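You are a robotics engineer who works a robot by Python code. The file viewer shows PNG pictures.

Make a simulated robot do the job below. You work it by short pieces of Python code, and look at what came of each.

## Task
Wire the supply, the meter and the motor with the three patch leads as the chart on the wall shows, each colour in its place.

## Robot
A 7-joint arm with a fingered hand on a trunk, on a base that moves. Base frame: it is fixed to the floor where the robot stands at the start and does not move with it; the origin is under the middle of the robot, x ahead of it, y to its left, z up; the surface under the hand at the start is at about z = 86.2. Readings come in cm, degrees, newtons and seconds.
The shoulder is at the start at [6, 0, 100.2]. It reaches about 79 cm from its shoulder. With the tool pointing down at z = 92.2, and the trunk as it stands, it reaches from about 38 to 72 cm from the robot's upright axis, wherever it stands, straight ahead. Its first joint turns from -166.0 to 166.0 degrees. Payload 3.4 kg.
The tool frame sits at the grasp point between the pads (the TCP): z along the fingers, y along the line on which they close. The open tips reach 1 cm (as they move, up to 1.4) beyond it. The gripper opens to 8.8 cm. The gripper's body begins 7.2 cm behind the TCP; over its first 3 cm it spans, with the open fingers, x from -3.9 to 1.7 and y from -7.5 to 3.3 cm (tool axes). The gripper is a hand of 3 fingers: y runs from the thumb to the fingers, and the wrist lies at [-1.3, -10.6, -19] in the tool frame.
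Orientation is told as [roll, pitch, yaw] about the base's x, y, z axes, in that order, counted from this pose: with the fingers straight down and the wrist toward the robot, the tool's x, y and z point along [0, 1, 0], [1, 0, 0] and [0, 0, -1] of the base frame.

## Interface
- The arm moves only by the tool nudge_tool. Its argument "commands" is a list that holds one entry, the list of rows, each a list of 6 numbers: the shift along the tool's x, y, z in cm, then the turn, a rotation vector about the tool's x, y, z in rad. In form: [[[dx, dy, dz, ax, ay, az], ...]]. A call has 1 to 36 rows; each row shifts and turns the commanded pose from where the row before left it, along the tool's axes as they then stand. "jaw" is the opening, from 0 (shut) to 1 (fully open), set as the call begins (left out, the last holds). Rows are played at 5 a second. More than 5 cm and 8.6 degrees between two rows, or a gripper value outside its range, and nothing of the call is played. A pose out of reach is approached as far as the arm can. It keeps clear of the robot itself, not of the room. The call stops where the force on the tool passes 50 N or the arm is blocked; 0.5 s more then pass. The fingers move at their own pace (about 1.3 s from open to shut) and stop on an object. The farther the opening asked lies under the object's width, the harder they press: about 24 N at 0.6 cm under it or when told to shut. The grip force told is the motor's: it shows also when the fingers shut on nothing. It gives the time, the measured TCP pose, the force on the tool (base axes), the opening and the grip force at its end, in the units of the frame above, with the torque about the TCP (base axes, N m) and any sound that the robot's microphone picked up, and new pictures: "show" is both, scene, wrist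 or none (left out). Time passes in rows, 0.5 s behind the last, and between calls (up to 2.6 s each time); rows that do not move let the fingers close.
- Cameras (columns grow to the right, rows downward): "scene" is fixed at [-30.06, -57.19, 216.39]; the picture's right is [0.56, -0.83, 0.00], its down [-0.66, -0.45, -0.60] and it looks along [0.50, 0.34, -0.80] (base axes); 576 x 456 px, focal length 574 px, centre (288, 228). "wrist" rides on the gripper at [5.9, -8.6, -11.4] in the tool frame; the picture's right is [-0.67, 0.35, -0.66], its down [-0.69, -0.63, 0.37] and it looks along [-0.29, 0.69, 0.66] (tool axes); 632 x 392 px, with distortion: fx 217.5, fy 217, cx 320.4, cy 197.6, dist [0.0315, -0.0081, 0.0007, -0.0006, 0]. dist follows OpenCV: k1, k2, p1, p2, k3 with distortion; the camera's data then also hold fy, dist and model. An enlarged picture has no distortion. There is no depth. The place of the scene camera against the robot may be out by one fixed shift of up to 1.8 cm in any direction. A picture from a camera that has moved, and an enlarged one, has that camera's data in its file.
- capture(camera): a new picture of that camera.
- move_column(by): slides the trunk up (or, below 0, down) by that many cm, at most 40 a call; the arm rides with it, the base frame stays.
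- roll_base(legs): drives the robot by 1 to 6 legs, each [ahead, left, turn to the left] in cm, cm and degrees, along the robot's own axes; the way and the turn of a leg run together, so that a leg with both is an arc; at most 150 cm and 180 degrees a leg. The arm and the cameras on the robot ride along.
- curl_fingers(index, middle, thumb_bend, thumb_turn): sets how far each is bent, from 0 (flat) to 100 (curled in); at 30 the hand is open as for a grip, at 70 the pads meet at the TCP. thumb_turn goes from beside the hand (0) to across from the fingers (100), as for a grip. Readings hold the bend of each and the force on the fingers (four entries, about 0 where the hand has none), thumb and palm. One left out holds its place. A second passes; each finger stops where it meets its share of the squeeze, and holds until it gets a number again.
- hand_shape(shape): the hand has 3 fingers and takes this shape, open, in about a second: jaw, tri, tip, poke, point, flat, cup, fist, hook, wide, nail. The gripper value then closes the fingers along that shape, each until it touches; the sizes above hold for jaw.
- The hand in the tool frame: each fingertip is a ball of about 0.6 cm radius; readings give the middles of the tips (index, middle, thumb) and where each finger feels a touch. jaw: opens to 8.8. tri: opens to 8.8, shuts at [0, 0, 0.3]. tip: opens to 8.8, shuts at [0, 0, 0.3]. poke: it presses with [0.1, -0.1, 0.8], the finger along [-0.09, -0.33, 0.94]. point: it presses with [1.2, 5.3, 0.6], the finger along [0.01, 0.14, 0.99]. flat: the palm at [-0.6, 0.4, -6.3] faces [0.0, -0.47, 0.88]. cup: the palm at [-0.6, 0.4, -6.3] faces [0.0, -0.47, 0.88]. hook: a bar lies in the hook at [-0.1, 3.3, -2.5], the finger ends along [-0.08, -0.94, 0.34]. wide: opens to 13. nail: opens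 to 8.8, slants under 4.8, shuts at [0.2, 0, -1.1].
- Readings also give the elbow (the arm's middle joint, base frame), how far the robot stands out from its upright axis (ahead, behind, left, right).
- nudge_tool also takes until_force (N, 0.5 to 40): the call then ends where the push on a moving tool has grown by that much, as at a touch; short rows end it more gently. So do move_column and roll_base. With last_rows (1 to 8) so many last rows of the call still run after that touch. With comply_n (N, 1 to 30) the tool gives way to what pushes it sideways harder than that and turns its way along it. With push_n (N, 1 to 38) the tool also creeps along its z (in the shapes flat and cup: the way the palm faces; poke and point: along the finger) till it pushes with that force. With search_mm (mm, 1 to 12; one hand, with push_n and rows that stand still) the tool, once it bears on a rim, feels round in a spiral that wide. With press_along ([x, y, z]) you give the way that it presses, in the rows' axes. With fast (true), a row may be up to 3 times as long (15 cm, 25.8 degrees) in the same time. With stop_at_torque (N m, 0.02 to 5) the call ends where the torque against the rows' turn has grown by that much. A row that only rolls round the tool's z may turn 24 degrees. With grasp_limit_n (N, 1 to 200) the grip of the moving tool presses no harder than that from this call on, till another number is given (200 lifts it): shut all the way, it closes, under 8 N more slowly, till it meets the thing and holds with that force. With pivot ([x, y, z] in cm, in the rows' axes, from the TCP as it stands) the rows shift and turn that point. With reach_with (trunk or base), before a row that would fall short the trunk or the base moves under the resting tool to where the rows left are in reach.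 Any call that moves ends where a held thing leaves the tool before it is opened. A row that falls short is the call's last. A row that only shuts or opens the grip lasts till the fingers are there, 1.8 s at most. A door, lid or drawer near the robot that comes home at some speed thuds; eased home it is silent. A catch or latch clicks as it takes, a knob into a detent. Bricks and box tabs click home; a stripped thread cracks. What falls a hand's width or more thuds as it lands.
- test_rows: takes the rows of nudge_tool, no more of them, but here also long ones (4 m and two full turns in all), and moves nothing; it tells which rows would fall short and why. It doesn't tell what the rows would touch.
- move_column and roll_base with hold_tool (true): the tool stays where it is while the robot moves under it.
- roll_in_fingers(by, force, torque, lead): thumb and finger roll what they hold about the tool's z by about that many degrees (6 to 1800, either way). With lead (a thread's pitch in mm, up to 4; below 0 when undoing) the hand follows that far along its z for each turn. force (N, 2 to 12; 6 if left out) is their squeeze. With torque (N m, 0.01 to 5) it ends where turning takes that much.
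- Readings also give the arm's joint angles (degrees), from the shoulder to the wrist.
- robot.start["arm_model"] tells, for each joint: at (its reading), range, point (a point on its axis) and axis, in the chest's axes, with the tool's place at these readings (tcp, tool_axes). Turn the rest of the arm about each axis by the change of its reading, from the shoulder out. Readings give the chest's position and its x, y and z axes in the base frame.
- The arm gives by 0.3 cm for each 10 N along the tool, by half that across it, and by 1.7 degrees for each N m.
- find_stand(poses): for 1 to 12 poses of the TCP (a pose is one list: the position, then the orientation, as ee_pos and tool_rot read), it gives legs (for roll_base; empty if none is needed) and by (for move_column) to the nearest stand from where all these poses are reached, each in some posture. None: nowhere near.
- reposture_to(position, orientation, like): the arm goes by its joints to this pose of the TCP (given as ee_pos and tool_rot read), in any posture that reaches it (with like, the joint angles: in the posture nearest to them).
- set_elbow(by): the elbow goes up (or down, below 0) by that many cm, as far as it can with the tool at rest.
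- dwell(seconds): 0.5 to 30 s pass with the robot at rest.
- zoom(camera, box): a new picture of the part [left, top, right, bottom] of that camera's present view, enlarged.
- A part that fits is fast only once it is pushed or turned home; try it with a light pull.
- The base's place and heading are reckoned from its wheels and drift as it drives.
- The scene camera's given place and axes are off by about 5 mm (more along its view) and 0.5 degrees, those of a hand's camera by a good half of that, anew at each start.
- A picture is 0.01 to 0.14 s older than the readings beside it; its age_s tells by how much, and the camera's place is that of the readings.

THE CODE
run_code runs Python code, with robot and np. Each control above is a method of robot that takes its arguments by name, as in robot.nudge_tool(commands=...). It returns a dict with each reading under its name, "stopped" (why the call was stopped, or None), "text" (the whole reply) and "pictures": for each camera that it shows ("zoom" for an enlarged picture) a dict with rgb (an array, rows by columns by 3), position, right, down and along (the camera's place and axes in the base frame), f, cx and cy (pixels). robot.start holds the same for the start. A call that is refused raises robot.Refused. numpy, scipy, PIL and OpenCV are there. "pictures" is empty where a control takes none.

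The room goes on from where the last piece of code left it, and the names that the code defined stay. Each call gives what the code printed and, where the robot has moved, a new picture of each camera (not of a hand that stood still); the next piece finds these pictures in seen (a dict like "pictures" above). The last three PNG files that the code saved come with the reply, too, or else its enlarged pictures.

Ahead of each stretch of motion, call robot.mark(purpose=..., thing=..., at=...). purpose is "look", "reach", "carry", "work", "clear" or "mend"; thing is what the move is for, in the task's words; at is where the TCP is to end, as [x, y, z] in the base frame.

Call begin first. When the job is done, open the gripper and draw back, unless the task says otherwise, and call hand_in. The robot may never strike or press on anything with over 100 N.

Request:
begin()

```text
The code runs in /workdir/runs/start0.
t: 0.0
ee_pos: [30.49, -19.02, 117.12]
tool_rot: [0.0, 0.1, -0.1]
force: [-0.4, -0.4, -0.2]
wrist_torque: [-0.03, 0.03, -0.02]
finger_gap: 8.73
grasp_force: 0.0
shape: jaw
bend: [30.0, 30.0, 30.0, 97.0]
finger forces: [0.0, 0.0, 0.1, 0.0, 0.1, 0.0]
fingertips: [[0.49, 4.96, 0.2], [-0.92, 5.02, 0.28], [0.05, -4.98, 0.1]]
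joint angles: [44.2, -18.3, -8.0, 95.3, 26.4, 79.6, -51.7]
elbow: [2.05, 3.09, 126.21]
trunk travel left (down, up): [-47.5, 11.5]
robot x, y, heading: [-0.3, 0.18, 0.1]
stands out: [36.9, 24.5, 23.8, 25.3]
chest position: [-0.04, 0.07, 100.07]
chest axes: [[1.0, 0.0, 0.0008], [0.0, 1.0, -0.0004], [-0.0008, 0.0004, 1.0]]
at 0 s; pictures: scene, wrist
```

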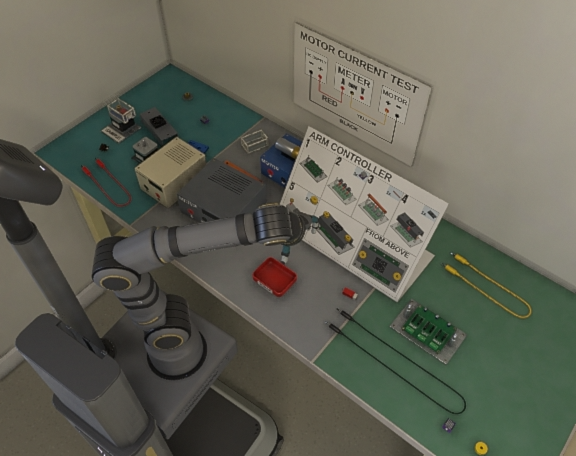

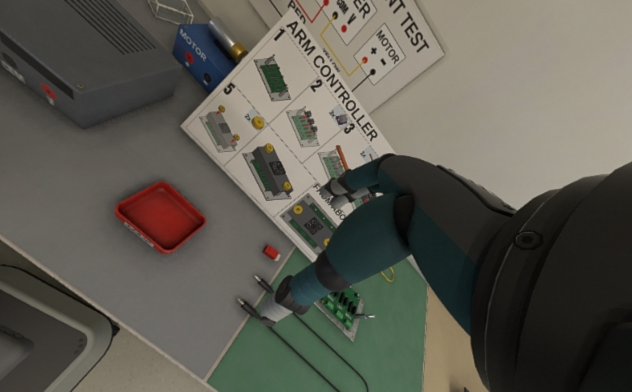

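```python
import numpy as np, cv2
from PIL import Image
print(robot.start.keys())
print(robot.start['text'])
print(robot.start['arm_model'])
for k,v in robot.start['pictures'].items():
    print(k,{a:(b if a!='rgb' else b.shape) for a,b in v.items()})
z=robot.zoom(camera='scene',box=[280,15,440,175])
print({a:(b if a!='rgb' else b.shape) for a,b in z['pictures']['zoom'].items()})
z=robot.zoom(camera='scene',box=[125,115,325,245])
z=robot.zoom(camera='scene',box=[60,130,170,220])
```

```text
dict_keys(['stopped', 'text', 't', 'ee_pos', 'tool_rot', 'force', 'wrist_torque', 'finger_gap', 'grasp_force', 'shape', 'bend', 'finger forces', 'fingertips', 'joint angles', 'elbow', 'trunk travel left (down, up)', 'robot x, y, heading', 'stands out', 'chest position', 'chest axes', 'pictures', 'arm_model'])
t: 0.0
ee_pos: [30.49, -19.02, 117.12]
tool_rot: [0.0, 0.1, -0.1]
force: [-0.4, -0.4, -0.2]
wrist_torque: [-0.03, 0.03, -0.02]
finger_gap: 8.73
grasp_force: 0.0
shape: jaw
bend: [30.0, 30.0, 30.0, 97.0]
finger forces: [0.0, 0.0, 0.1, 0.0, 0.1, 0.0]
fingertips: [[0.49, 4.96, 0.2], [-0.92, 5.02, 0.28], [0.05, -4.98, 0.1]]
joint angles: [44.2, -18.3, -8.0, 95.3, 26.4, 79.6, -51.7]
elbow: [2.05, 3.09, 126.21]
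trunk travel left (down, up): [-47.5, 11.5]
robot x, y, heading: [-0.3, 0.18, 0.1]
stands out: [36.9, 24.5, 23.8, 25.3]
chest position: [-0.04, 0.07, 100.07]
chest axes: [[1.0, 0.0, 0.0008], [0.0, 1.0, -0.0004], [-0.0008, 0.0004, 1.0]]
{'at': [44.22, -18.32, -7.97, 95.3, 26.42, 79.59, -51.72], 'range': [[-164.0, 164.0], [-84.0, 118.0], [-147.0, 147.0], [2.0, 147.0], [-164.0, 164.0], [-115.0, 115.0], [-172.0, 172.0]], 'point': [[6.07, -0.03, -15.32], [6.08, -0.04, 0.03], [4.32, 1.67, 7.45], [2.21, 3.08, 25.82], [7.55, -4.09, 31.36], [20.13, -20.4, 36.04], [24.34, -20.4, 30.44]], 'axis': [[-0.0008, 0.0004, -1.0], [0.6975, 0.7166, -0.0003], [-0.2245, 0.2188, 0.9496], [0.7851, 0.6179, 0.0432], [0.5956, -0.7722, 0.2215], [0.6273, 0.6193, 0.4721], [0.6011, 0.0003, -0.7992]], 'slides': [False, False, False, False, False, False, False], 'tcp': [30.7, -19.12, 17.05], 'tool_axes': [[0.0, 1.0, 0.0004], [1.0, 0.0, -0.0009], [-0.0009, 0.0004, -1.0]]}
scene {'position': array([-30.06, -57.19, 216.39]), 'right': array([ 0.5594, -0.8289,  0.    ]), 'down': array([-0.6604, -0.4457, -0.6044]), 'along': array([ 0.501 ,  0.3381, -0.7967]), 'f': 574.1, 'cx': 288.0, 'cy': 228.0, 'age_s': 0.036, 'rgb': (456, 576, 3)}
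wrist {'position': array([ 22.04, -13.21, 128.7 ]), 'right': array([ 0.3474, -0.6692,  0.6569]), 'down': array([-0.6289, -0.6858, -0.3661]), 'along': array([ 0.6956, -0.2859, -0.6591]), 'f': 217.5, 'cx': 320.4, 'cy': 197.6, 'fy': 217.0, 'dist': array([ 0.0315, -0.0081,  0.0007, -0.0006,  0.    ]), 'model': 'radial', 'age_s': 0.029, 'rgb': (392, 632, 3)}
{'position': array([-30.06, -57.19, 216.39]), 'right': array([ 0.5594, -0.8289,  0.    ]), 'down': array([-0.6604, -0.4457, -0.6044]), 'along': array([ 0.501 ,  0.3381, -0.7967]), 'f': 1636.3, 'cx': 82.8, 'cy': 607.0, 'age_s': 0.036, 'rgb': (456, 576, 3)}
at 0 s; pictures: 002_zoom.png, 003_zoom.png, 004_zoom.png
```

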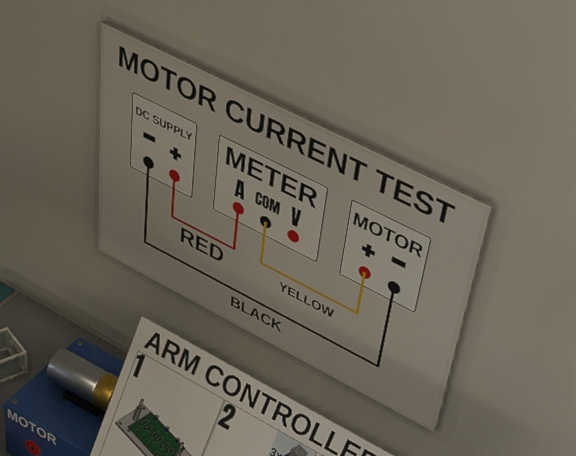

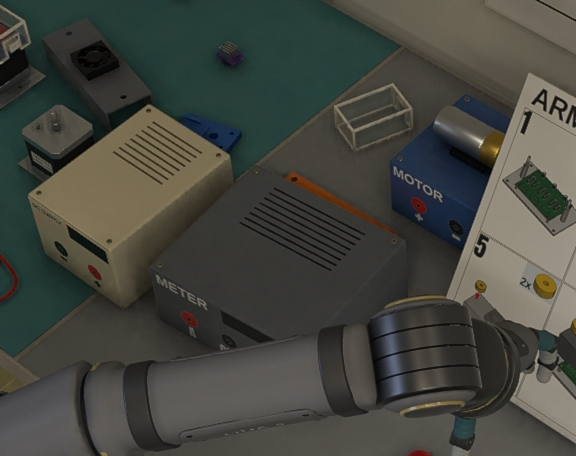

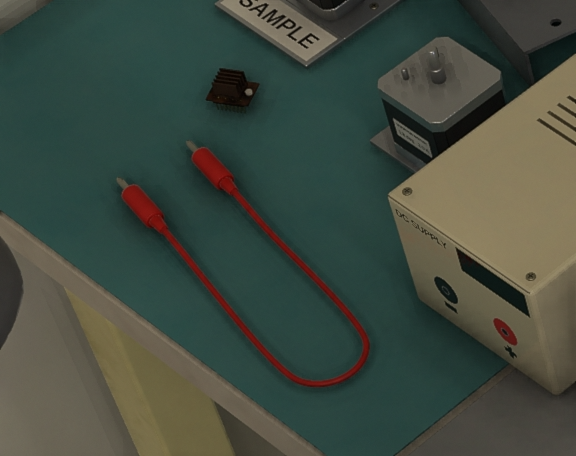

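```python
Z={}
def zs(name,cam,box):
    z=robot.zoom(camera=cam,box=box)['pictures']['zoom']; Z[name]=z; return z
zs('blk','scene',[315,295,485,430])
zs('yel','scene',[435,240,540,325])
zs('wr','wrist',[0,0,260,161])
```

```text
at 0 s; pictures: 005_zoom.png, 006_zoom.png, 007_zoom.png
```

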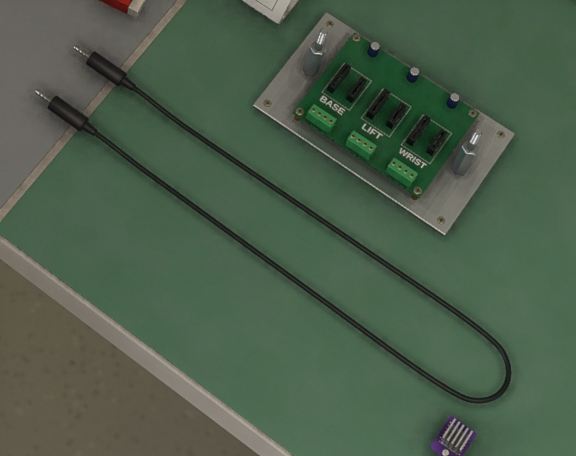

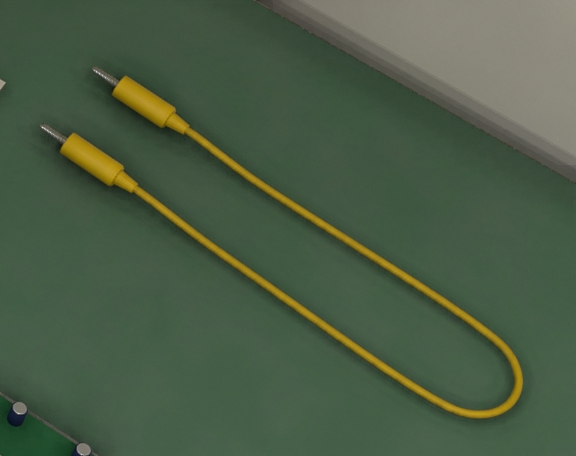

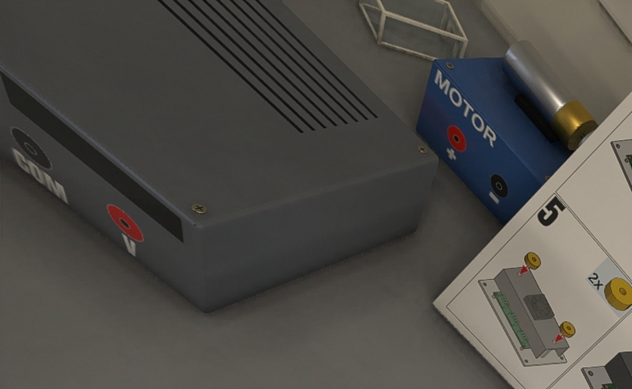

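```python
def ray(p,u,v):
    if 'dist' in p and p.get('dist') is not None:
        K=np.array([[p['f'],0,p['cx']],[0,p.get('fy',p['f']),p['cy']],[0,0,1.]])
        x,y=cv2.undistortPoints(np.array([[[u,v]]],float),K,np.array(p['dist']))[0,0]
    else:
        x=(u-p['cx'])/p['f']; y=(v-p['cy'])/p.get('fy',p['f'])
    d=np.array(p['along'])+x*np.array(p['right'])+y*np.array(p['down'])
    return np.array(p['position'],float),d/np.linalg.norm(d)
def onz(p,u,v,z):
    o,d=ray(p,u,v); return o+d*(z-o[2])/d[2]
def proj(p,X):
    X=np.atleast_2d(X)-p['position']
    c=np.stack([X@p['right'],X@p['down'],X@p['along']],1)
    x=c[:,0]/c[:,2]; y=c[:,1]/c[:,2]
    if p.get('dist') is not None:
        k1,k2,p1,p2,k3=p['dist']; r2=x*x+y*y
        s=1+k1*r2+k2*r2*r2+k3*r2**3
        x,y=x*s+2*p1*x*y+p2*(r2+2*x*x), y*s+p1*(r2+2*y*y)+2*p2*x*y
    return np.stack([p['cx']+p['f']*x,p['cy']+p.get('fy',p['f'])*y],1)
def tri(rays):
    A=np.zeros((3,3));b=np.zeros(3)
    for o,d in rays:
        M=np.eye(3)-np.outer(d,d);A+=M;b+=M@o
    X=np.linalg.solve(A,b)
    return X,[round(float(np.linalg.norm(np.cross(X-o,d))),2) for o,d in rays]
np.set_printoptions(precision=2,suppress=True,linewidth=150)
zs('red','scene',[60,130,170,220])
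zs('ins','scene',[125,115,325,245])
for n,pts in dict(blk=[(36,92),(52,103),(84,123),(95,131),(74,48),(91,59),(122,79),(134,87),(490,397),(508,370)],
   yel=[(42,127),(66,143),(118,175),(134,188),(94,70),(119,86),(170,118),(187,130),(505,408)],
   red=[(118,179),(128,190),(155,218),(165,229),(188,142),(198,152),(225,180),(236,191),(345,378)]).items():
    print(n)
    for u,v in pts: print((u,v),onz(Z[n],u,v,86.9))
print('motor+',tri([ray(Z['ins'],419,206),ray(Z['wr'],457,138)]))
print('motor-',tri([ray(Z['ins'],456,227),ray(Z['wr'],500,186)]))
print('motor TL',tri([ray(Z['ins'],390,159),ray(Z['wr'],434,59)]))
print('meter TRback screw',tri([ray(Z['ins'],396,240),ray(Z['wr'],421,150)]))
print('COM',tri([ray(Z['ins'],228,342),ray(Z['wr'],31,149)]))
zs('sup','scene',[130,160,200,215])
zs('met','scene',[170,180,250,240])
zs('mot','scene',[250,125,320,195])
```

```text
blk
(36, 92) [ 31.95 -26.7   86.9 ]
(52, 103) [ 31.84 -28.16  86.9 ]
(84, 123) [ 31.76 -30.98  86.9 ]
(95, 131) [ 31.65 -31.98  86.9 ]
(74, 48) [ 36.72 -27.12  86.9 ]
(91, 59) [ 36.63 -28.67  86.9 ]
(122, 79) [ 36.48 -31.46  86.9 ]
(134, 87) [ 36.4  -32.54  86.9 ]
(490, 397) [ 29.54 -64.14  86.9 ]
(508, 370) [ 31.95 -64.4   86.9 ]
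yel
(42, 127) [ 64.57 -43.44  86.9 ]
(66, 143) [ 64.36 -44.85  86.9 ]
(118, 175) [ 64.05 -47.8   86.9 ]
(134, 188) [ 63.79 -48.78  86.9 ]
(94, 70) [ 69.27 -44.16  86.9 ]
(119, 86) [ 69.06 -45.63  86.9 ]
(170, 118) [ 68.69 -48.57  86.9 ]
(187, 130) [ 68.49 -49.57  86.9 ]
(505, 408) [ 62.17 -68.36  86.9 ]
red
(118, 179) [35.83 64.19 86.9 ]
(128, 190) [35.52 63.01 86.9 ]
(155, 218) [34.8  59.96 86.9 ]
(165, 229) [34.5  58.81 86.9 ]
(188, 142) [40.45 62.92 86.9 ]
(198, 152) [40.18 61.79 86.9 ]
(225, 180) [39.42 58.72 86.9 ]
(236, 191) [39.13 57.51 86.9 ]
(345, 378) [32.05 41.72 86.9 ]
motor+ (array([62.53, 11.54, 91.65]), [0.03, 0.03])
motor- (array([62.43,  6.89, 91.45]), [0.03, 0.03])
motor TL (array([64.24, 16.23, 94.32]), [0.02, 0.02])
meter TRback screw (array([54.83,  8.8 , 95.38]), [0.06, 0.06])
COM (array([40.  , 18.78, 88.06]), [0.18, 0.18])
at 0 s; pictures: 010_zoom.png, 011_zoom.png, 012_zoom.png
```

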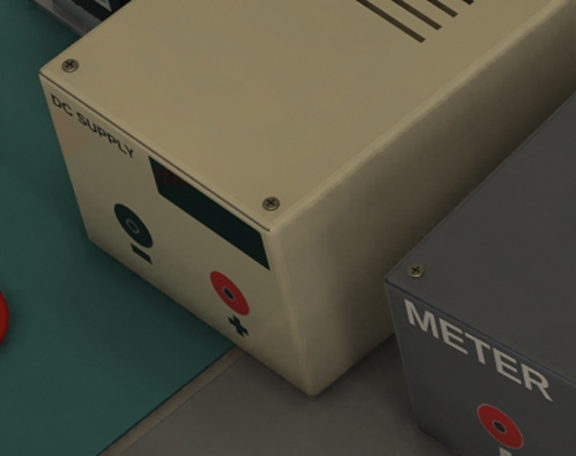

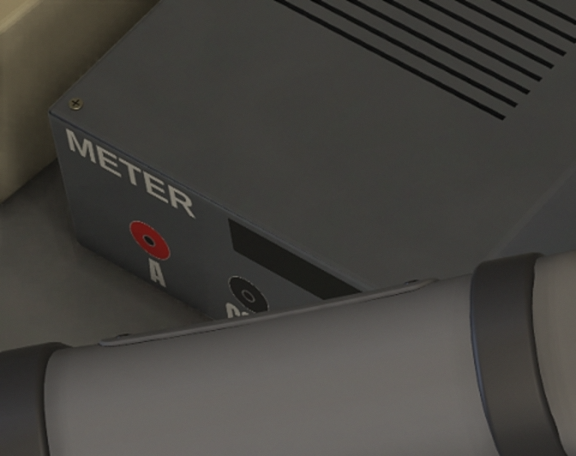

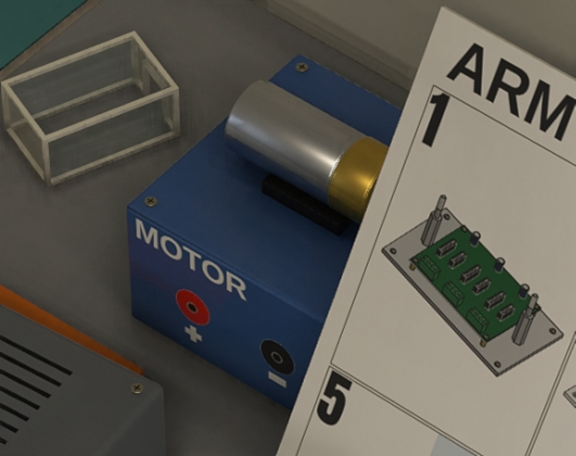

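```python
S0=robot.start['pictures']['scene']; W0=robot.start['pictures']['wrist']
T=86.2
def vert(p,bot,top,z0=T):
    B=onz(p,*bot,z0); X,e=tri([ray(p,*top),(B,np.array([0,0,1.]))]); return B,X,e
print('supply FL',vert(Z['sup'],(90,240),(39,74)))
print('supply FR',vert(Z['sup'],(314,397),(273,232)))
print('meter FL',vert(Z['met'],(81,243),(50,112)))
print('motor FL',vert(Z['mot'],(134,315),(128,207)))
print('wrist meter FR',vert(Z['wr'],(208,314),(196,228)))
print('wrist meter BR',vert(Z['wr'],(416,231),(438,160)))
print('wrist poster BL',onz(Z['wr'],433,303,T))
print('scene poster BL..',)
zs('post','scene',[270,115,460,310])
zs('wr2','wrist',[140,0,460,290])
zs('hand','scene',[250,190,340,270])
```

```text
supply FL (array([39.31, 42.87, 86.2 ]), array([39.32, 42.87, 95.01]), [0.01, 0.01])
supply FR (array([38.28, 31.2 , 86.2 ]), array([38.32, 31.17, 95.06]), [0.04, 0.04])
meter FL (array([39.26, 27.04, 86.2 ]), array([39.26, 27.04, 94.32]), [0.0, 0.0])
motor FL (array([64.68, 16.6 , 86.2 ]), array([64.68, 16.61, 93.43]), [0.0, 0.0])
wrist meter FR (array([39.89,  8.39, 86.2 ]), array([39.81,  8.46, 94.28]), [0.11, 0.11])
wrist meter BR (array([56.56,  8.61, 86.2 ]), array([56.54,  8.64, 94.18]), [0.03, 0.03])
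wrist poster BL [52.26  2.92 86.2 ]
scene poster BL..
at 0 s; pictures: 013_zoom.png, 014_zoom.png, 015_zoom.png
```

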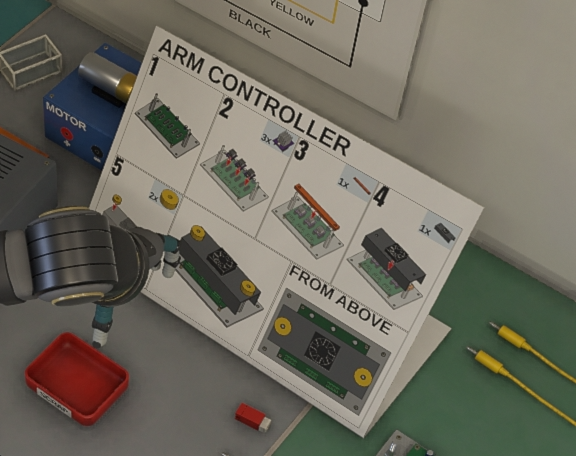

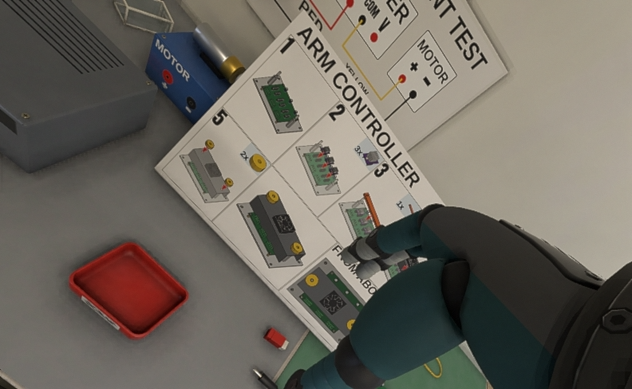

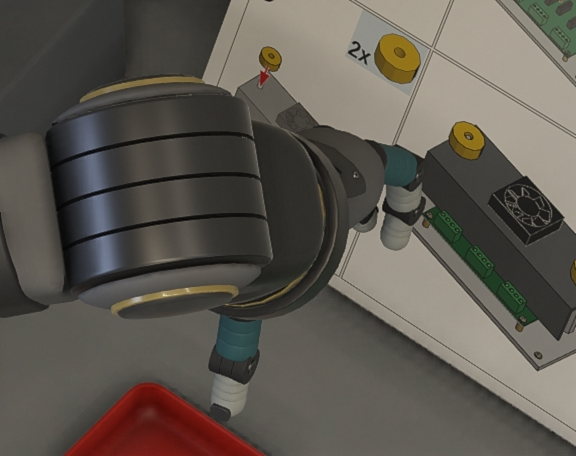

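```python
print('poster TL',tri([ray(Z['post'],156,26),ray(Z['wr2'],306,9)]))
print('poster BR',onz(Z['post'],362,436,T))
print('poster foot back R',onz(Z['post'],451,328,T))
for zz in (105,108,110,112): print('poster TR',onz(Z['post'],484,208,zz))
# fingertips in scene
from scipy.spatial.transform import Rotation as Rot
R0=np.array([[0,1,0],[1,0,0],[0,0,-1.]]).T
def Rof(rpy): return Rot.from_euler('xyz',rpy,degrees=True).as_matrix()@R0
st=robot.start
for t in st['fingertips']:
    X=np.array(st['ee_pos'])+Rof(st['tool_rot'])@np.array(t); print(X,proj(Z['hand'],X))
zs('w3','wrist',[200,230,330,330])
zs('s3','scene',[315,275,385,340])
```

```text
poster TL (array([ 65.33,   0.79, 113.35]), [0.06, 0.06])
poster BR [ 47.75 -38.69  86.2 ]
poster foot back R [ 66.56 -40.61  86.2 ]
poster TR [ 68.9 -39.2 105. ]
poster TR [ 66.24 -39.69 108.  ]
poster TR [ 64.46 -40.01 110.  ]
poster TR [ 62.68 -40.33 112.  ]
[ 35.45 -18.54 116.91] [[368.61 207.05]]
[ 35.51 -19.95 116.83] [[400.48 223.78]]
[ 25.51 -18.96 117.03] [[231.67 388.98]]
at 0 s; pictures: 016_zoom.png, 017_zoom.png
```

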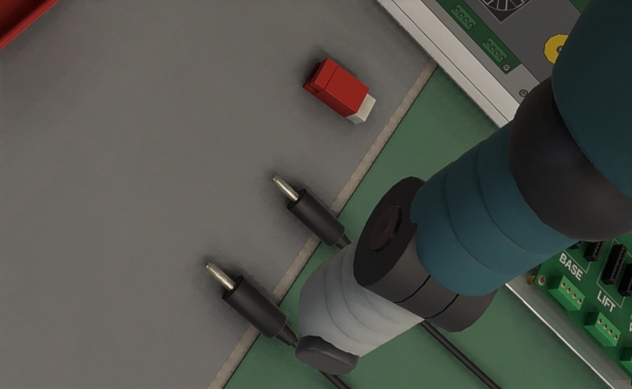

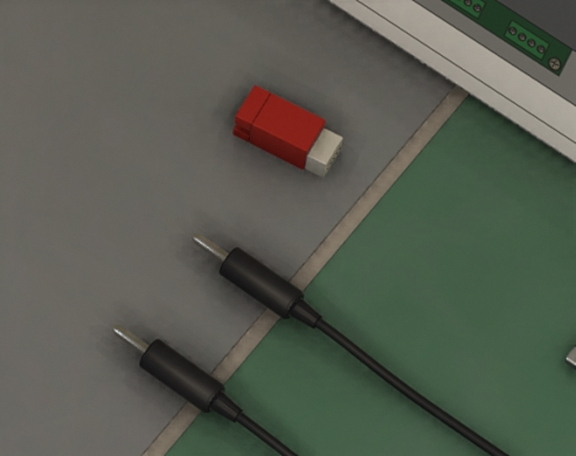

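```python
for a,b in [((115,329),(208,265)),((195,238),(275,178))]:
    print(tri([ray(Z['s3'],*a),ray(Z['w3'],*b)]),onz(Z['s3'],*a,86.85),onz(Z['w3'],*b,86.85))
def ortho(pics,xr,yr,z,s=8,grid=10,name='map.png'):
    xs=np.arange(xr[1],xr[0],-1/s); ys=np.arange(yr[1],yr[0],-1/s)
    XX,YY=np.meshgrid(xs,ys,indexing='ij')
    P=np.stack([XX.ravel(),YY.ravel(),np.full(XX.size,z)],1)
    out=np.zeros(XX.shape+(3,),np.uint8)
    for p in pics:
        uv=proj(p,P).reshape(XX.shape+(2,)).astype(np.float32)
        im=cv2.remap(np.ascontiguousarray(p['rgb']),uv[...,0],uv[...,1],cv2.INTER_CUBIC)
        h,w=p['rgb'].shape[:2]
        m=(uv[...,0]>=0)&(uv[...,0]<=w-1)&(uv[...,1]>=0)&(uv[...,1]<=h-1)&(((P-p['position'])@p['along']).reshape(XX.shape)>0)
        out[m]=im[m]
    out=np.clip(out*1.4,0,255).astype(np.uint8)
    if grid:
        ov=out.copy()
        for x in np.arange(np.ceil(xr[0]/grid)*grid,xr[1],grid):
            r=int((xr[1]-x)*s); cv2.line(ov,(0,r),(out.shape[1],r),(255,255,0),1); cv2.putText(out,'%g'%x,(2,r-2),0,0.45,(255,255,0),1)
        for y in np.arange(np.ceil(yr[0]/grid)*grid,yr[1],grid):
            c=int((yr[1]-y)*s); cv2.line(ov,(c,0),(c,out.shape[0]),(255,255,0),1); cv2.putText(out,'%g'%y,(c+2,12),0,0.45,(255,255,0),1)
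        out=cv2.addWeighted(out,0.75,ov,0.25,0)
    Image.fromarray(out).save(name)
def tiles(boxes): return [robot.zoom(camera='scene',box=list(b))['pictures']['zoom'] for b in boxes]
TL=tiles([(x,y,x+192,y+152) for x in (0,192,384) for y in (0,152,304)])
ortho([S0]+TL,(10,85),(-85,85),86.2,s=8)
```

```text
(array([ 32.54, -26.65,  86.56]), [0.34, 0.34]) [ 32.05 -26.63  86.85] [ 32.8  -26.71  86.85]
(array([ 37.31, -27.11,  86.7 ]), [0.36, 0.36]) [ 36.84 -27.09  86.85] [ 37.64 -27.19  86.85]
at 0 s; pictures: map.png
```

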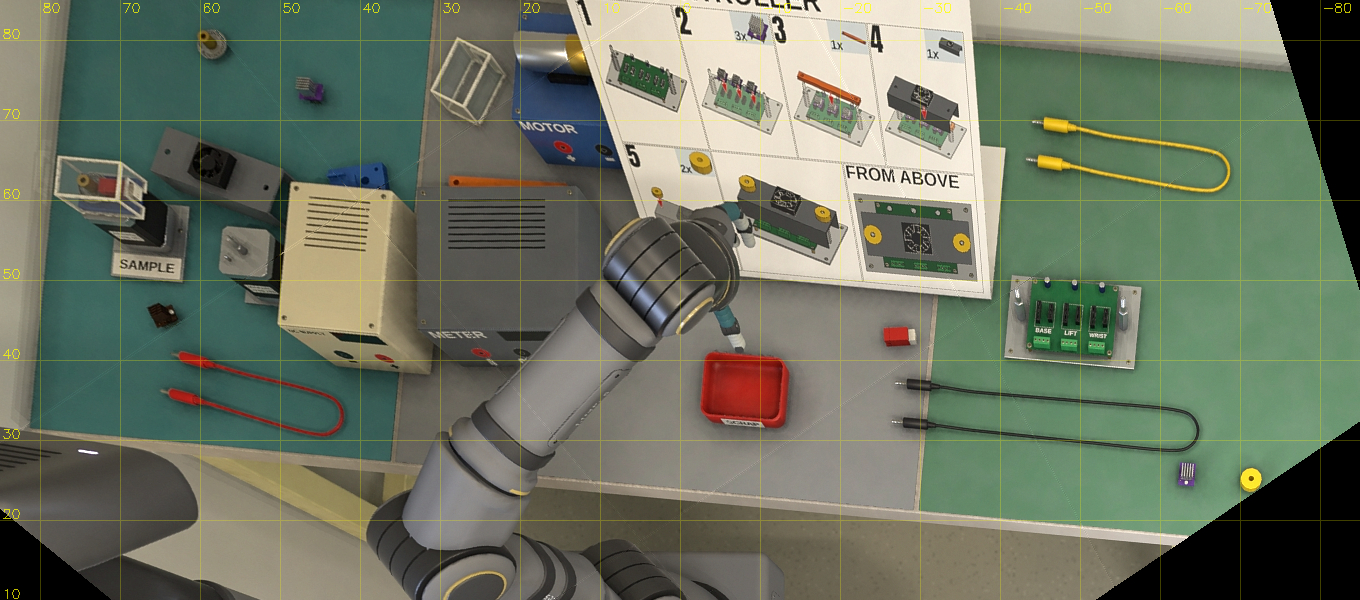

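```python
for z in (70,75,78,80,82): print(z,onz(S0,236,343,z),onz(S0,178,292,z),onz(S0,166,412,z))
print('base corner',onz(S0,277,425,25),onz(S0,277,425,15))
zs('plat','scene',[90,260,330,456])
AM=robot.start['arm_model']
Q0=np.array(AM['at']);PT=np.array(AM['point']);AX=np.array(AM['axis']);RNG=np.array(AM['range'])
def fk(q,chest=np.array([0,0,100.07]),yaw=0,allp=False):
    R=Rot.from_euler('z',yaw,degrees=True).as_matrix();t=np.array(chest,float);pts=[]
    for i in range(7):
        pts.append(R@PT[i]+t)
        Ri=Rot.from_rotvec(AX[i]/np.linalg.norm(AX[i])*np.radians(q[i]-Q0[i])).as_matrix()
        t=t+R@(PT[i]-Ri@PT[i]);R=R@Ri
    p=R@np.array(AM['tcp'])+t;Rt=R@np.array(AM['tool_axes']).T
    return (p,Rt,np.array(pts)) if allp else (p,Rt)
print(fk(Q0,allp=True))
print(fk(np.zeros(7),allp=True))
import inspect
print([m for m in dir(robot) if not m.startswith('_')])
```

```text
70 [20.67 -5.53 70.  ] [24.19 18.58 70.  ] [-4.86 -2.29 70.  ]
75 [18.94 -7.29 75.  ] [22.33 15.99 75.  ] [-5.72 -4.17 75.  ]
78 [17.9  -8.35 78.  ] [21.22 14.44 78.  ] [-6.24 -5.29 78.  ]
80 [17.2  -9.06 80.  ] [20.48 13.4  80.  ] [-6.59 -6.04 80.  ]
82 [16.51 -9.76 82.  ] [19.74 12.37 82.  ] [-6.93 -6.79 82.  ]
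base corner [ 20.2  -18.87  25.  ] [ 22.82 -16.87  15.  ]
(array([ 30.7 , -19.12, 117.12]), array([[ 0.,  1., -0.],
       [ 1.,  0.,  0.],
       [ 0., -0., -1.]]), array([[  6.07,  -0.03,  84.75],
       [  6.08,  -0.04, 100.1 ],
       [  4.32,   1.67, 107.52],
       [  2.21,   3.08, 125.89],
       [  7.55,  -4.09, 131.43],
       [ 20.13, -20.4 , 136.11],
       [ 24.34, -20.4 , 130.51]]))
(array([  9.1 ,   1.21, 178.74]), array([[ 0. , -0.8,  0.6],
       [ 1. , -0. , -0. ],
       [ 0. ,  0.6,  0.8]]), array([[  6.07,  -0.03,  84.75],
       [  6.08,  -0.04, 100.1 ],
       [  6.09,  -0.05, 107.92],
       [  9.52,  -0.05, 126.14],
       [  6.1 ,  -0.05, 136.09],
       [  6.12,  -0.06, 157.21],
       [  6.12,  -0.06, 164.21]]))
['Refused', 'start']
at 0 s; pictures: 027_zoom.png
```

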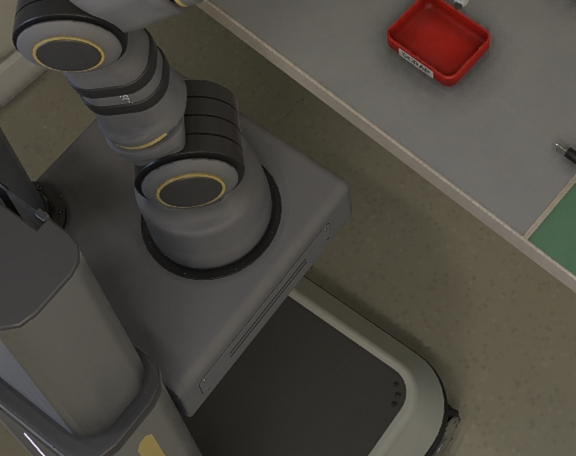

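```python
from scipy.optimize import least_squares
from scipy.interpolate import CubicSpline, PchipInterpolator
from scipy.spatial.transform import RotationSpline
def ik(p,R,chest,q0=Q0):
    def f(q):
        pp,RR,pts=fk(q,chest,allp=True)
        return np.r_[pp-p,30*Rot.from_matrix(RR@R.T).as_rotvec(),0.002*(q-q0),0.01*q[2]]
    s=least_squares(f,np.clip(q0,RNG[:,0]+1,RNG[:,1]-1),bounds=(RNG[:,0],RNG[:,1]))
    return s.x,np.linalg.norm(s.fun[:6])
P=dict(y1=([69.4,-47.2,87.3],[10,0,-8]),ylift=([58,-52,143],[10,-55,-8]),
       motp=([62.6,12.2,90],[10,0,-98]),motm=([62,7.5,90],[10,0,-98]),com=([35,17.7,90],[10,0,-90]),A=([35,22.5,90],[10,0,-90]),
       sp=([34,34.7,90],[10,0,-95]),sm=([34.5,39.5,90],[10,0,-95]),b1=([37.2,-30.2,87.3],[10,0,-3]),b2=([32.4,-29.7,87.3],[10,0,-3]),
       r1=([35.7,61.3,87.3],[10,0,-14]),r2=([40.4,60.1,87.3],[10,0,-14]),y2=([32,25,87.3],[10,0,60]))
for ch,names in [((0,-38,100),['y1','ylift']),((0,-38,111),['y1','ylift']),((2,12,100),list(P)[2:]),((2,12,111),list(P)[2:])]:
    print(ch)
    for n in names:
        q,e=ik(np.array(P[n][0]),Rof(P[n][1]),ch); pts=fk(q,ch,allp=True)[2]
        print(' ',n,q.round(0),round(e,2),'elbow',pts[3].round(0),'wrist',pts[5].round(0))
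print(robot.find_stand(poses=[P['y1'][0]+P['y1'][1]])['text'])
print(robot.find_stand(poses=[P[n][0]+P[n][1] for n in list(P)[2:]])['text'])
zs('leg','scene',[0,150,200,310])
```

```text
(0, -38, 100)
  y1 [ 13.  54.  -1.  55.  20.  36. -14.] 0.0 elbow [ 29. -43. 113.] wrist [ 58. -50. 106.]
  ylift [ 27.  17.   0.  37.  43.  42. -28.] 0.0 elbow [ 16. -43. 124.] wrist [ 36. -54. 145.]
(0, -38, 111)
  y1 [ 13.  66.  -1.  55.  28.  25. -24.] 0.0 elbow [ 31. -44. 119.] wrist [ 58. -50. 106.]
  ylift [ 27.   1.   0.  81.  79.  28. -71.] 0.0 elbow [  9. -40. 137.] wrist [ 36. -54. 145.]
(2, 12, 100)
  motp [136. -84.  82.  58.  53.  86.  85.] 0.02 elbow [ 29.  27. 103.] wrist [ 60.  23. 108.]
  motm [137. -84.  82.  65.  54.  81.  79.] 0.02 elbow [ 29.  27. 103.] wrist [ 59.  19. 108.]
  com [ 66. -84.  74. 134.  43.  75.  73.] 0.02 elbow [  1.  37. 104.] wrist [ 30.  28. 108.]
  A [ 64. -84.  76. 127.  42.  81.  81.] 0.02 elbow [ -0.  37. 104.] wrist [ 30.  33. 108.]
  sp [ 66. -84.  80. 102.  43.  98. 103.] 0.02 elbow [  1.  37. 103.] wrist [ 30.  46. 108.]
  sm [ 71. -84.  81.  89.  45. 104. 109.] 0.02 elbow [  3.  38. 103.] wrist [ 31.  50. 108.]
  b1 [ 68.  43.  -0.  73.  43.  62. -83.] 0.0 elbow [ 16.  -7. 117.] wrist [ 26. -34. 106.]
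  b2 [ 73.  39.  -0.  81.  44.  63. -89.] 0.0 elbow [ 14.  -6. 118.] wrist [ 22. -34. 106.]
  r1 [ 70. -84.  87.  71.  60.  66.  61.] 0.02 elbow [  2.  37. 103.] wrist [ 24.  59. 106.]
  r2 [ 77. -84.  87.  69.  62.  64.  56.] 0.02 elbow [  5.  38. 103.] wrist [ 29.  58. 106.]
  y2 [ -3. -10.   1. 147.  57.  43. -96.] 0.0 elbow [  7.  12. 126.] wrist [ 31.  14. 106.]
(2, 12, 111)
  motp [135. -84. 104.  61.  40.  70.  97.] 0.03 elbow [ 29.  28. 113.] wrist [ 60.  23. 108.]
  motm [-10.  56.  -4.  67. -40.  65. 129.] 0.0 elbow [ 31.  16. 123.] wrist [ 59.  19. 108.]
  com [ 67. -84.  97. 137.  56.  61.  82.] 0.02 elbow [  1.  37. 113.] wrist [ 30.  28. 108.]
  A [ 64. -84.  97. 130.  53.  67.  91.] 0.02 elbow [ -0.  37. 113.] wrist [ 30.  33. 108.]
  sp [ 66. -84.  98. 105.  48.  84. 113.] 0.02 elbow [  1.  37. 113.] wrist [ 30.  46. 108.]
  sm [ 71. -84.  99.  92.  47.  89. 120.] 0.02 elbow [  3.  38. 113.] wrist [ 31.  50. 108.]
  b1 [ 68.  56.   0.  74.  49.  53. -93.] 0.0 elbow [ 17. -10. 123.] wrist [ 26. -34. 106.]
  b2 [  74.   52.    0.   81.   49.   54. -100.] 0.0 elbow [ 14. -10. 124.] wrist [ 22. -34. 106.]
  r1 [ 72. -84. 107.  71.  47.  49.  72.] 0.03 elbow [  3.  38. 113.] wrist [ 24.  59. 106.]
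  r2 [ 79. -84. 108.  69.  48.  47.  67.] 0.03 elbow [  6.  38. 113.] wrist [ 29.  58. 106.]
  y2 [  -3.   18.    1.  147.   90.   35. -138.] 0.05 elbow [ 19.  13. 135.] wrist [ 31.  14. 106.]
legs: [[22.5, -22.5, 0.0]]
by: -10.0
legs: [[7.5, 15.0, 0.0], [0.0, 0.0, -15.0]]
by: -10.0
at 0 s; pictures: scene, wrist, 030_zoom.png
```

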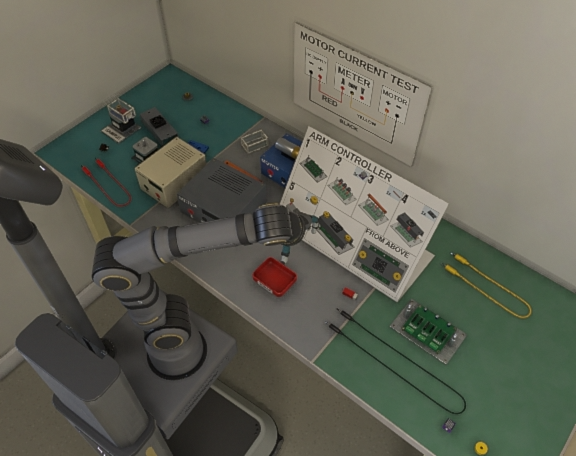

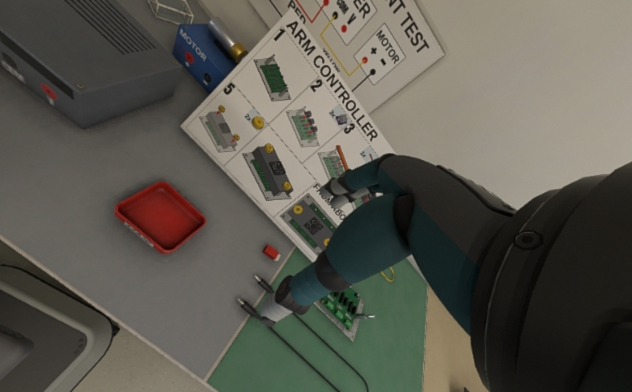

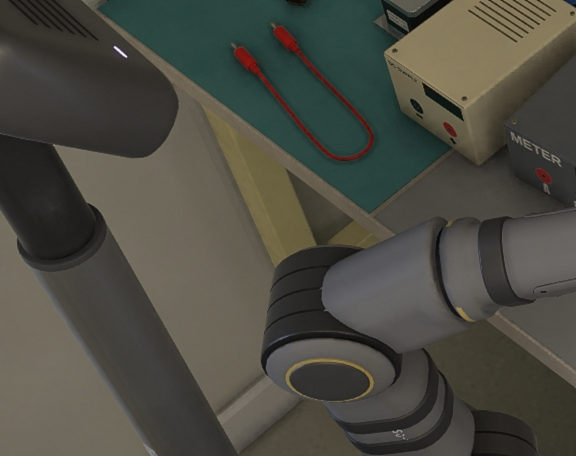

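```python
LAST=[robot.start]
def keep(r,show=True):
    LAST[0]=r
    if show: print({k:r.get(k) for k in ['t','stopped','ee_pos','tool_rot','force','wrist_torque','finger_gap','grasp_force','finger forces','fingertips','joint angles','elbow','robot x, y, heading','chest position']})
    extra=[l for l in r['text'].split('\n') if l.split(':')[0] not in ('t','ee_pos','tool_rot','force','wrist_torque','finger_gap','grasp_force','shape','bend','finger forces','fingertips','joint angles','elbow','trunk travel left (down, up)','robot x, y, heading','stands out','chest position','chest axes')]
    if extra: print(extra)
    return r
def cur(): return np.array(LAST[0]['ee_pos'],float),Rof(LAST[0]['tool_rot'])
def rpy(R): return Rot.from_matrix(R@R0.T).as_euler('xyz',degrees=True)
def torows(poses,start):
    p,R=start;rows=[]
    for q,S in poses:
        rows.append([float(x) for x in np.r_[R.T@(q-p),Rot.from_matrix(R.T@S).as_rotvec()]]);p,R=q,S
    return rows
def path(wps,start=None,v=3.0,w=6.0,nmin=3,n=None):
    start=start or cur()
    W=[start]+[(np.array(p,float),Rof(r) if np.ndim(r)==1 else r) for p,r in wps]
    d=[max(np.linalg.norm(b[0]-a[0])/v,np.degrees(Rot.from_matrix(a[1].T@b[1]).magnitude())/w,1e-3) for a,b in zip(W,W[1:])]
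    s=np.r_[0,np.cumsum(d)]
    ps=PchipInterpolator(s,np.array([a[0] for a in W]))
    rs=RotationSpline(s,Rot.from_matrix([a[1] for a in W]))
    N=n or max(nmin,int(np.ceil(s[-1]))+2)
    vel=np.minimum(np.minimum(np.arange(1,N+1),np.arange(N,0,-1))/3.,1);u=np.cumsum(vel)/vel.sum()*s[-1]
    return [(ps(x),rs(x).as_matrix()) for x in u]
def chk(rows):
    a=np.array(rows);print('rows',len(a),'max step',np.linalg.norm(a[:,:3],axis=1).max().round(2),'max turn',np.degrees(np.linalg.norm(a[:,3:],axis=1).max()).round(1))
robot.mark(purpose='reach',thing='yellow lead',at=[69.4,-47.2,87.3])
r=keep(robot.roll_base(legs=[[-0.3,-38,0]]))
```

```text
{'t': 2.5, 'stopped': None, 'ee_pos': [30.2, -56.44, 117.15], 'tool_rot': [0.0, 0.0, -0.2], 'force': [0.2, 0.3, 0.0], 'wrist_torque': [-0.01, 0.03, -0.03], 'finger_gap': 8.74, 'grasp_force': 0.0, 'finger forces': [0.0, 0.0, 0.0, 0.0, 0.0, 0.1], 'fingertips': [[0.49, 4.96, 0.2], [-0.92, 5.02, 0.28], [0.05, -4.98, 0.1]], 'joint angles': [44.2, -18.3, -8.0, 95.3, 26.4, 79.6, -51.8], 'elbow': [1.87, -34.36, 126.08], 'robot x, y, heading': [-0.43, -37.71, -0.2], 'chest position': [-0.4, -37.3, 100.05]}
at 3 s; pictures: scene, wrist
```

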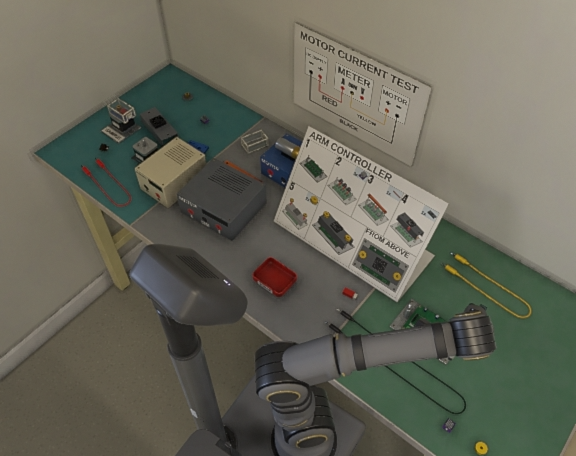

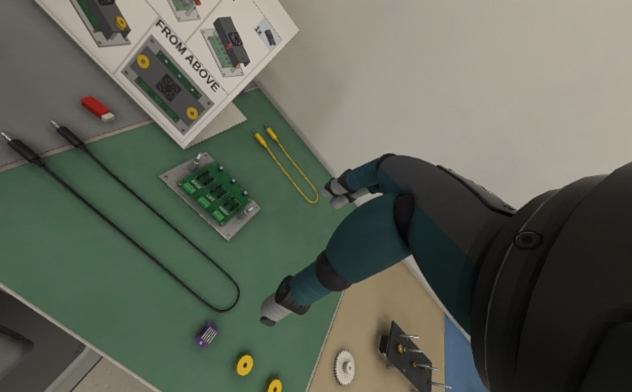

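```python
S1=seen['scene'];W1=seen['wrist']
REF=dict(sup=zs('sup1','scene',[125,150,221,226]),met=zs('met1','scene',[172,175,268,251]),mot=zs('mot1','scene',[235,120,331,196]))
TL1=tiles([(x,y,x+192,y+152) for x in (0,192,384) for y in (0,152,304)])
zs('w_y','wrist',[225,105,345,215]); zs('w_p','wrist',[140,0,340,170]); zs('met1','scene',[172,175,268,251])
for n in ['w_y','w_p','met1']: Image.fromarray(Z[n]['rgb']).save(n+'.png')
```

```text
at 3 s; pictures: w_y.png, w_p.png, met1.png
```

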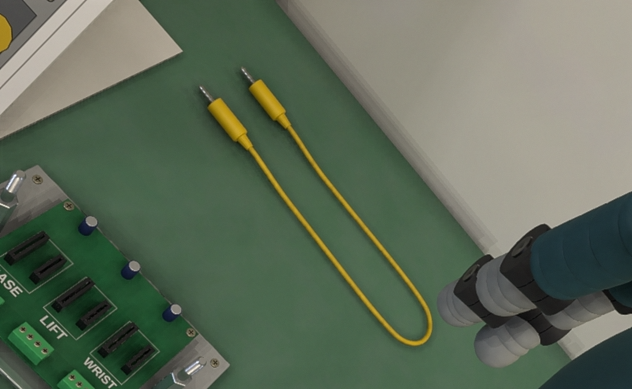

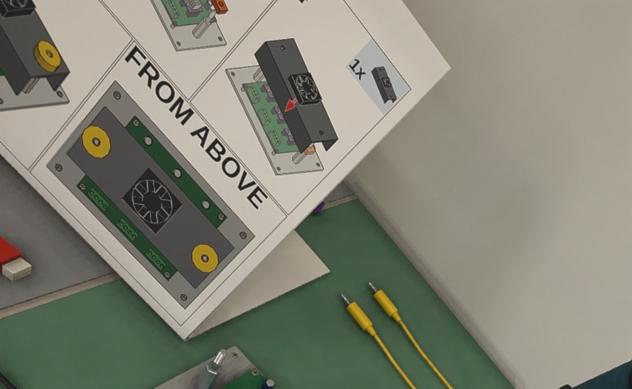

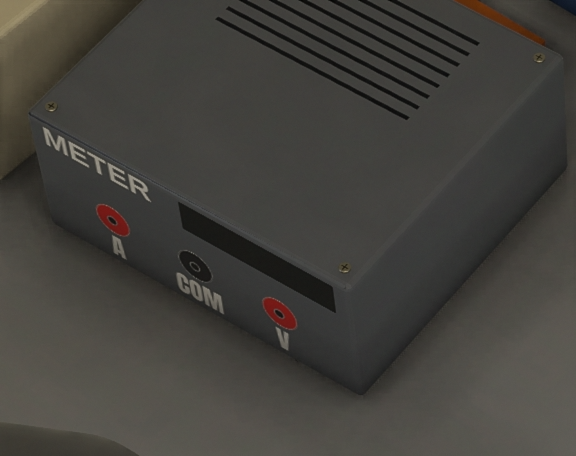

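```python
for uv in [(200,86),(214,104),(240,136),(250,149),(242,68),(256,86),(280,115),(290,128)]: print(uv,onz(Z['w_y'],*uv,86.9))
print('poster BR',onz(Z['w_p'],185,340,T),'foot',onz(Z['w_p'],330,271,T))
print('poster TR',tri([ray(Z['w_p'],451,69),ray(Z['post'],484,208)]))
print('wall',onz(Z['w_y'],380,135,T),onz(Z['w_y'],280,10,T))
print('meter FR',vert(Z['met1'],(362,394),(345,288)),'BR',onz(Z['met1'],567,168,T))
z=zs('hand2','scene',[425,285,515,375]); print(proj(z,W1['position']))
def cablelen(p,pts,z=86.4):
    X=np.array([onz(p,*a,z) for a in pts]); return np.linalg.norm(np.diff(X,axis=0),axis=1).sum()
print('yellow',cablelen(Z['yel'],[(134,188),(200,240),(300,310),(400,378),(450,407),(480,414),(505,408),(519,385),(512,358),(490,335),(400,273),(300,210),(240,172),(187,130)]))
print('red',cablelen(Z['red'],[(165,229),(220,300),(275,365),(300,382),(325,384),(352,373),(366,350),(358,325),(300,258),(236,191)]))
print('black',cablelen(Z['blk'],[(95,131),(250,248),(400,357),(455,393),(480,400),(500,390),(509,370),(500,345),(470,320),(300,204),(134,87)]))
```

```text
(200, 86) [ 65.4  -42.75  86.9 ]
(214, 104) [ 65.13 -44.29  86.9 ]
(240, 136) [ 64.73 -47.12  86.9 ]
(250, 149) [ 64.52 -48.25  86.9 ]
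(242, 68) [ 70.14 -43.48  86.9 ]
(256, 86) [ 69.88 -45.12  86.9 ]
(280, 115) [ 69.57 -47.87  86.9 ]
(290, 128) [ 69.37 -49.08  86.9 ]
poster BR [ 48.4  -38.23  86.2 ] foot [ 67.44 -39.94  86.2 ]
poster TR (array([ 61.49, -40.28, 113.23]), [0.27, 0.27])
wall [ 78.29 -54.69  86.2 ] [ 79.77 -41.48  86.2 ]
meter FR (array([39.4 ,  8.49, 86.2 ]), array([39.36,  8.54, 94.32]), [0.07, 0.07]) BR [55.93  8.47 86.2 ]
[[ 57.7  179.88]]
yellow 42.09243761683594
red 36.98054572549778
black 68.07755143307392
at 3 s; pictures: 049_zoom.png
```

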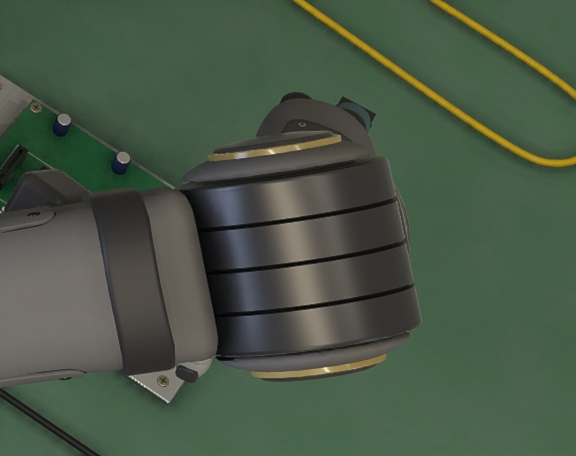

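```python
TILT=10
def go(wps,jaw=None,v=3.5,w=6.0,test=False,pad=0,show=True,n=None,**kw):
    ps=path(wps,v=v,w=w,n=n);rows=torows(ps,cur())+[[0]*6]*pad;chk(rows)
    if test:
        print(robot.test_rows(commands=[rows])['text']);return ps
    if jaw is not None: kw['jaw']=jaw
    return keep(robot.nudge_tool(commands=[rows],**kw),show)
wps=[([58,-55,106],[8,0,-6]),([67.5,-50,97],[10,0,-7.8]),([69.55,-47.5,92.3],[10,0,-7.8])]
ps=go(wps,test=True)
robot.mark(purpose='reach',thing='yellow lead, first plug',at=[69.65,-46.75,87.3])
t=robot.test_rows(commands=[torows(ps,cur())]);print(t)
```

```text
rows 17 max step 3.55 max turn 1.1
every row is in reach
fingertips at the last pose, as now bent (base frame): [[74.5, -47.6, 92.3], [74.5, -49.0, 92.0], [64.7, -46.8, 92.3]]
{'stopped': None, 'text': 'every row is in reach\nfingertips at the last pose, as now bent (base frame): [[74.5, -47.6, 92.3], [74.5, -49.0, 92.0], [64.7, -46.8, 92.3]]', 'every row is in reach': '', 'fingertips at the last pose, as now bent (base frame)': [[74.5, -47.6, 92.3], [74.5, -49.0, 92.0], [64.7, -46.8, 92.3]], 'pictures': {}}
at 3 s; pictures: scene, wrist
```

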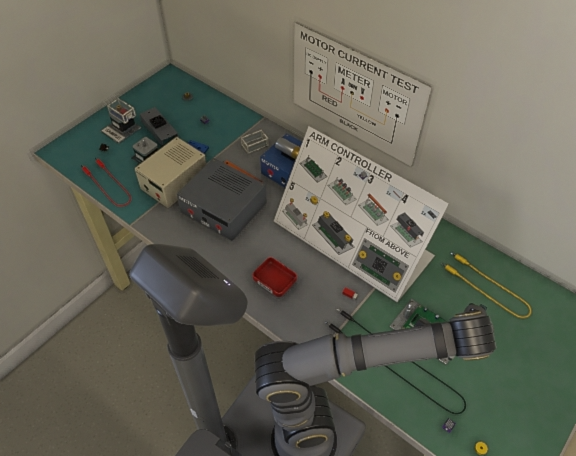

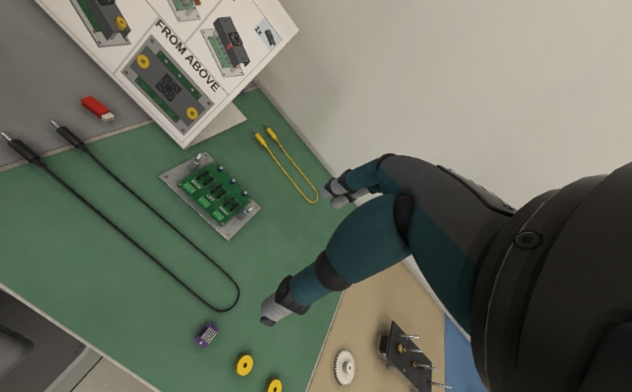

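```python
robot.mark(purpose='reach',thing='yellow lead, first plug',at=[69.55,-47.5,92.3])
r=go(wps,jaw=0.36)
w=robot.capture(camera='wrist')['pictures']['wrist']
uv=proj(w,np.array([69.7,-46.5,86.9]))[0];print(uv)
def zat(name,cam,X,half,pic=None):
    pic=pic or (S0 if cam=='scene' else robot.capture(camera='wrist')['pictures']['wrist'])
    u,v=proj(pic,np.array(X,float))[0];h,wd=pic['rgb'].shape[:2];hv=half*h/wd
    u=min(max(u,half),wd-half);v=min(max(v,hv),h-hv)
    z=zs(name,cam,[int(round(u-half)),int(round(v-hv)),int(round(u+half)),int(round(v+hv))]);z['tcp']=cur();return z
zat('y1a','wrist',[68.5,-46.5,86.9],80);zat('y1s','scene',[68,-46.5,90],48)
```

```text
rows 17 max step 3.55 max turn 1.1
{'t': 6.4, 'stopped': None, 'ee_pos': [69.65, -47.37, 92.32], 'tool_rot': [9.9, -0.2, -7.8], 'force': [0.2, 0.0, 0.4], 'wrist_torque': [0.01, 0.03, 0.01], 'finger_gap': 3.1, 'grasp_force': 0.0, 'finger forces': [0.0, 0.0, 0.0, 0.0, 0.1, 0.0], 'fingertips': [[0.55, 2.19, 0.33], [-0.9, 2.2, 0.27], [0.02, -2.23, 0.2]], 'joint angles': [14.5, 54.5, 1.6, 44.9, 14.7, 44.9, -10.2], 'elbow': [28.18, -43.1, 112.39], 'robot x, y, heading': [-0.43, -37.69, -0.2], 'chest position': [-0.32, -37.22, 100.18]}
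["joints allow a turn about the tool's z of: [40.0, -20.0]"]
[271.22 254.94]
at 6 s; pictures: scene, wrist, 056_zoom.png, 057_zoom.png
```

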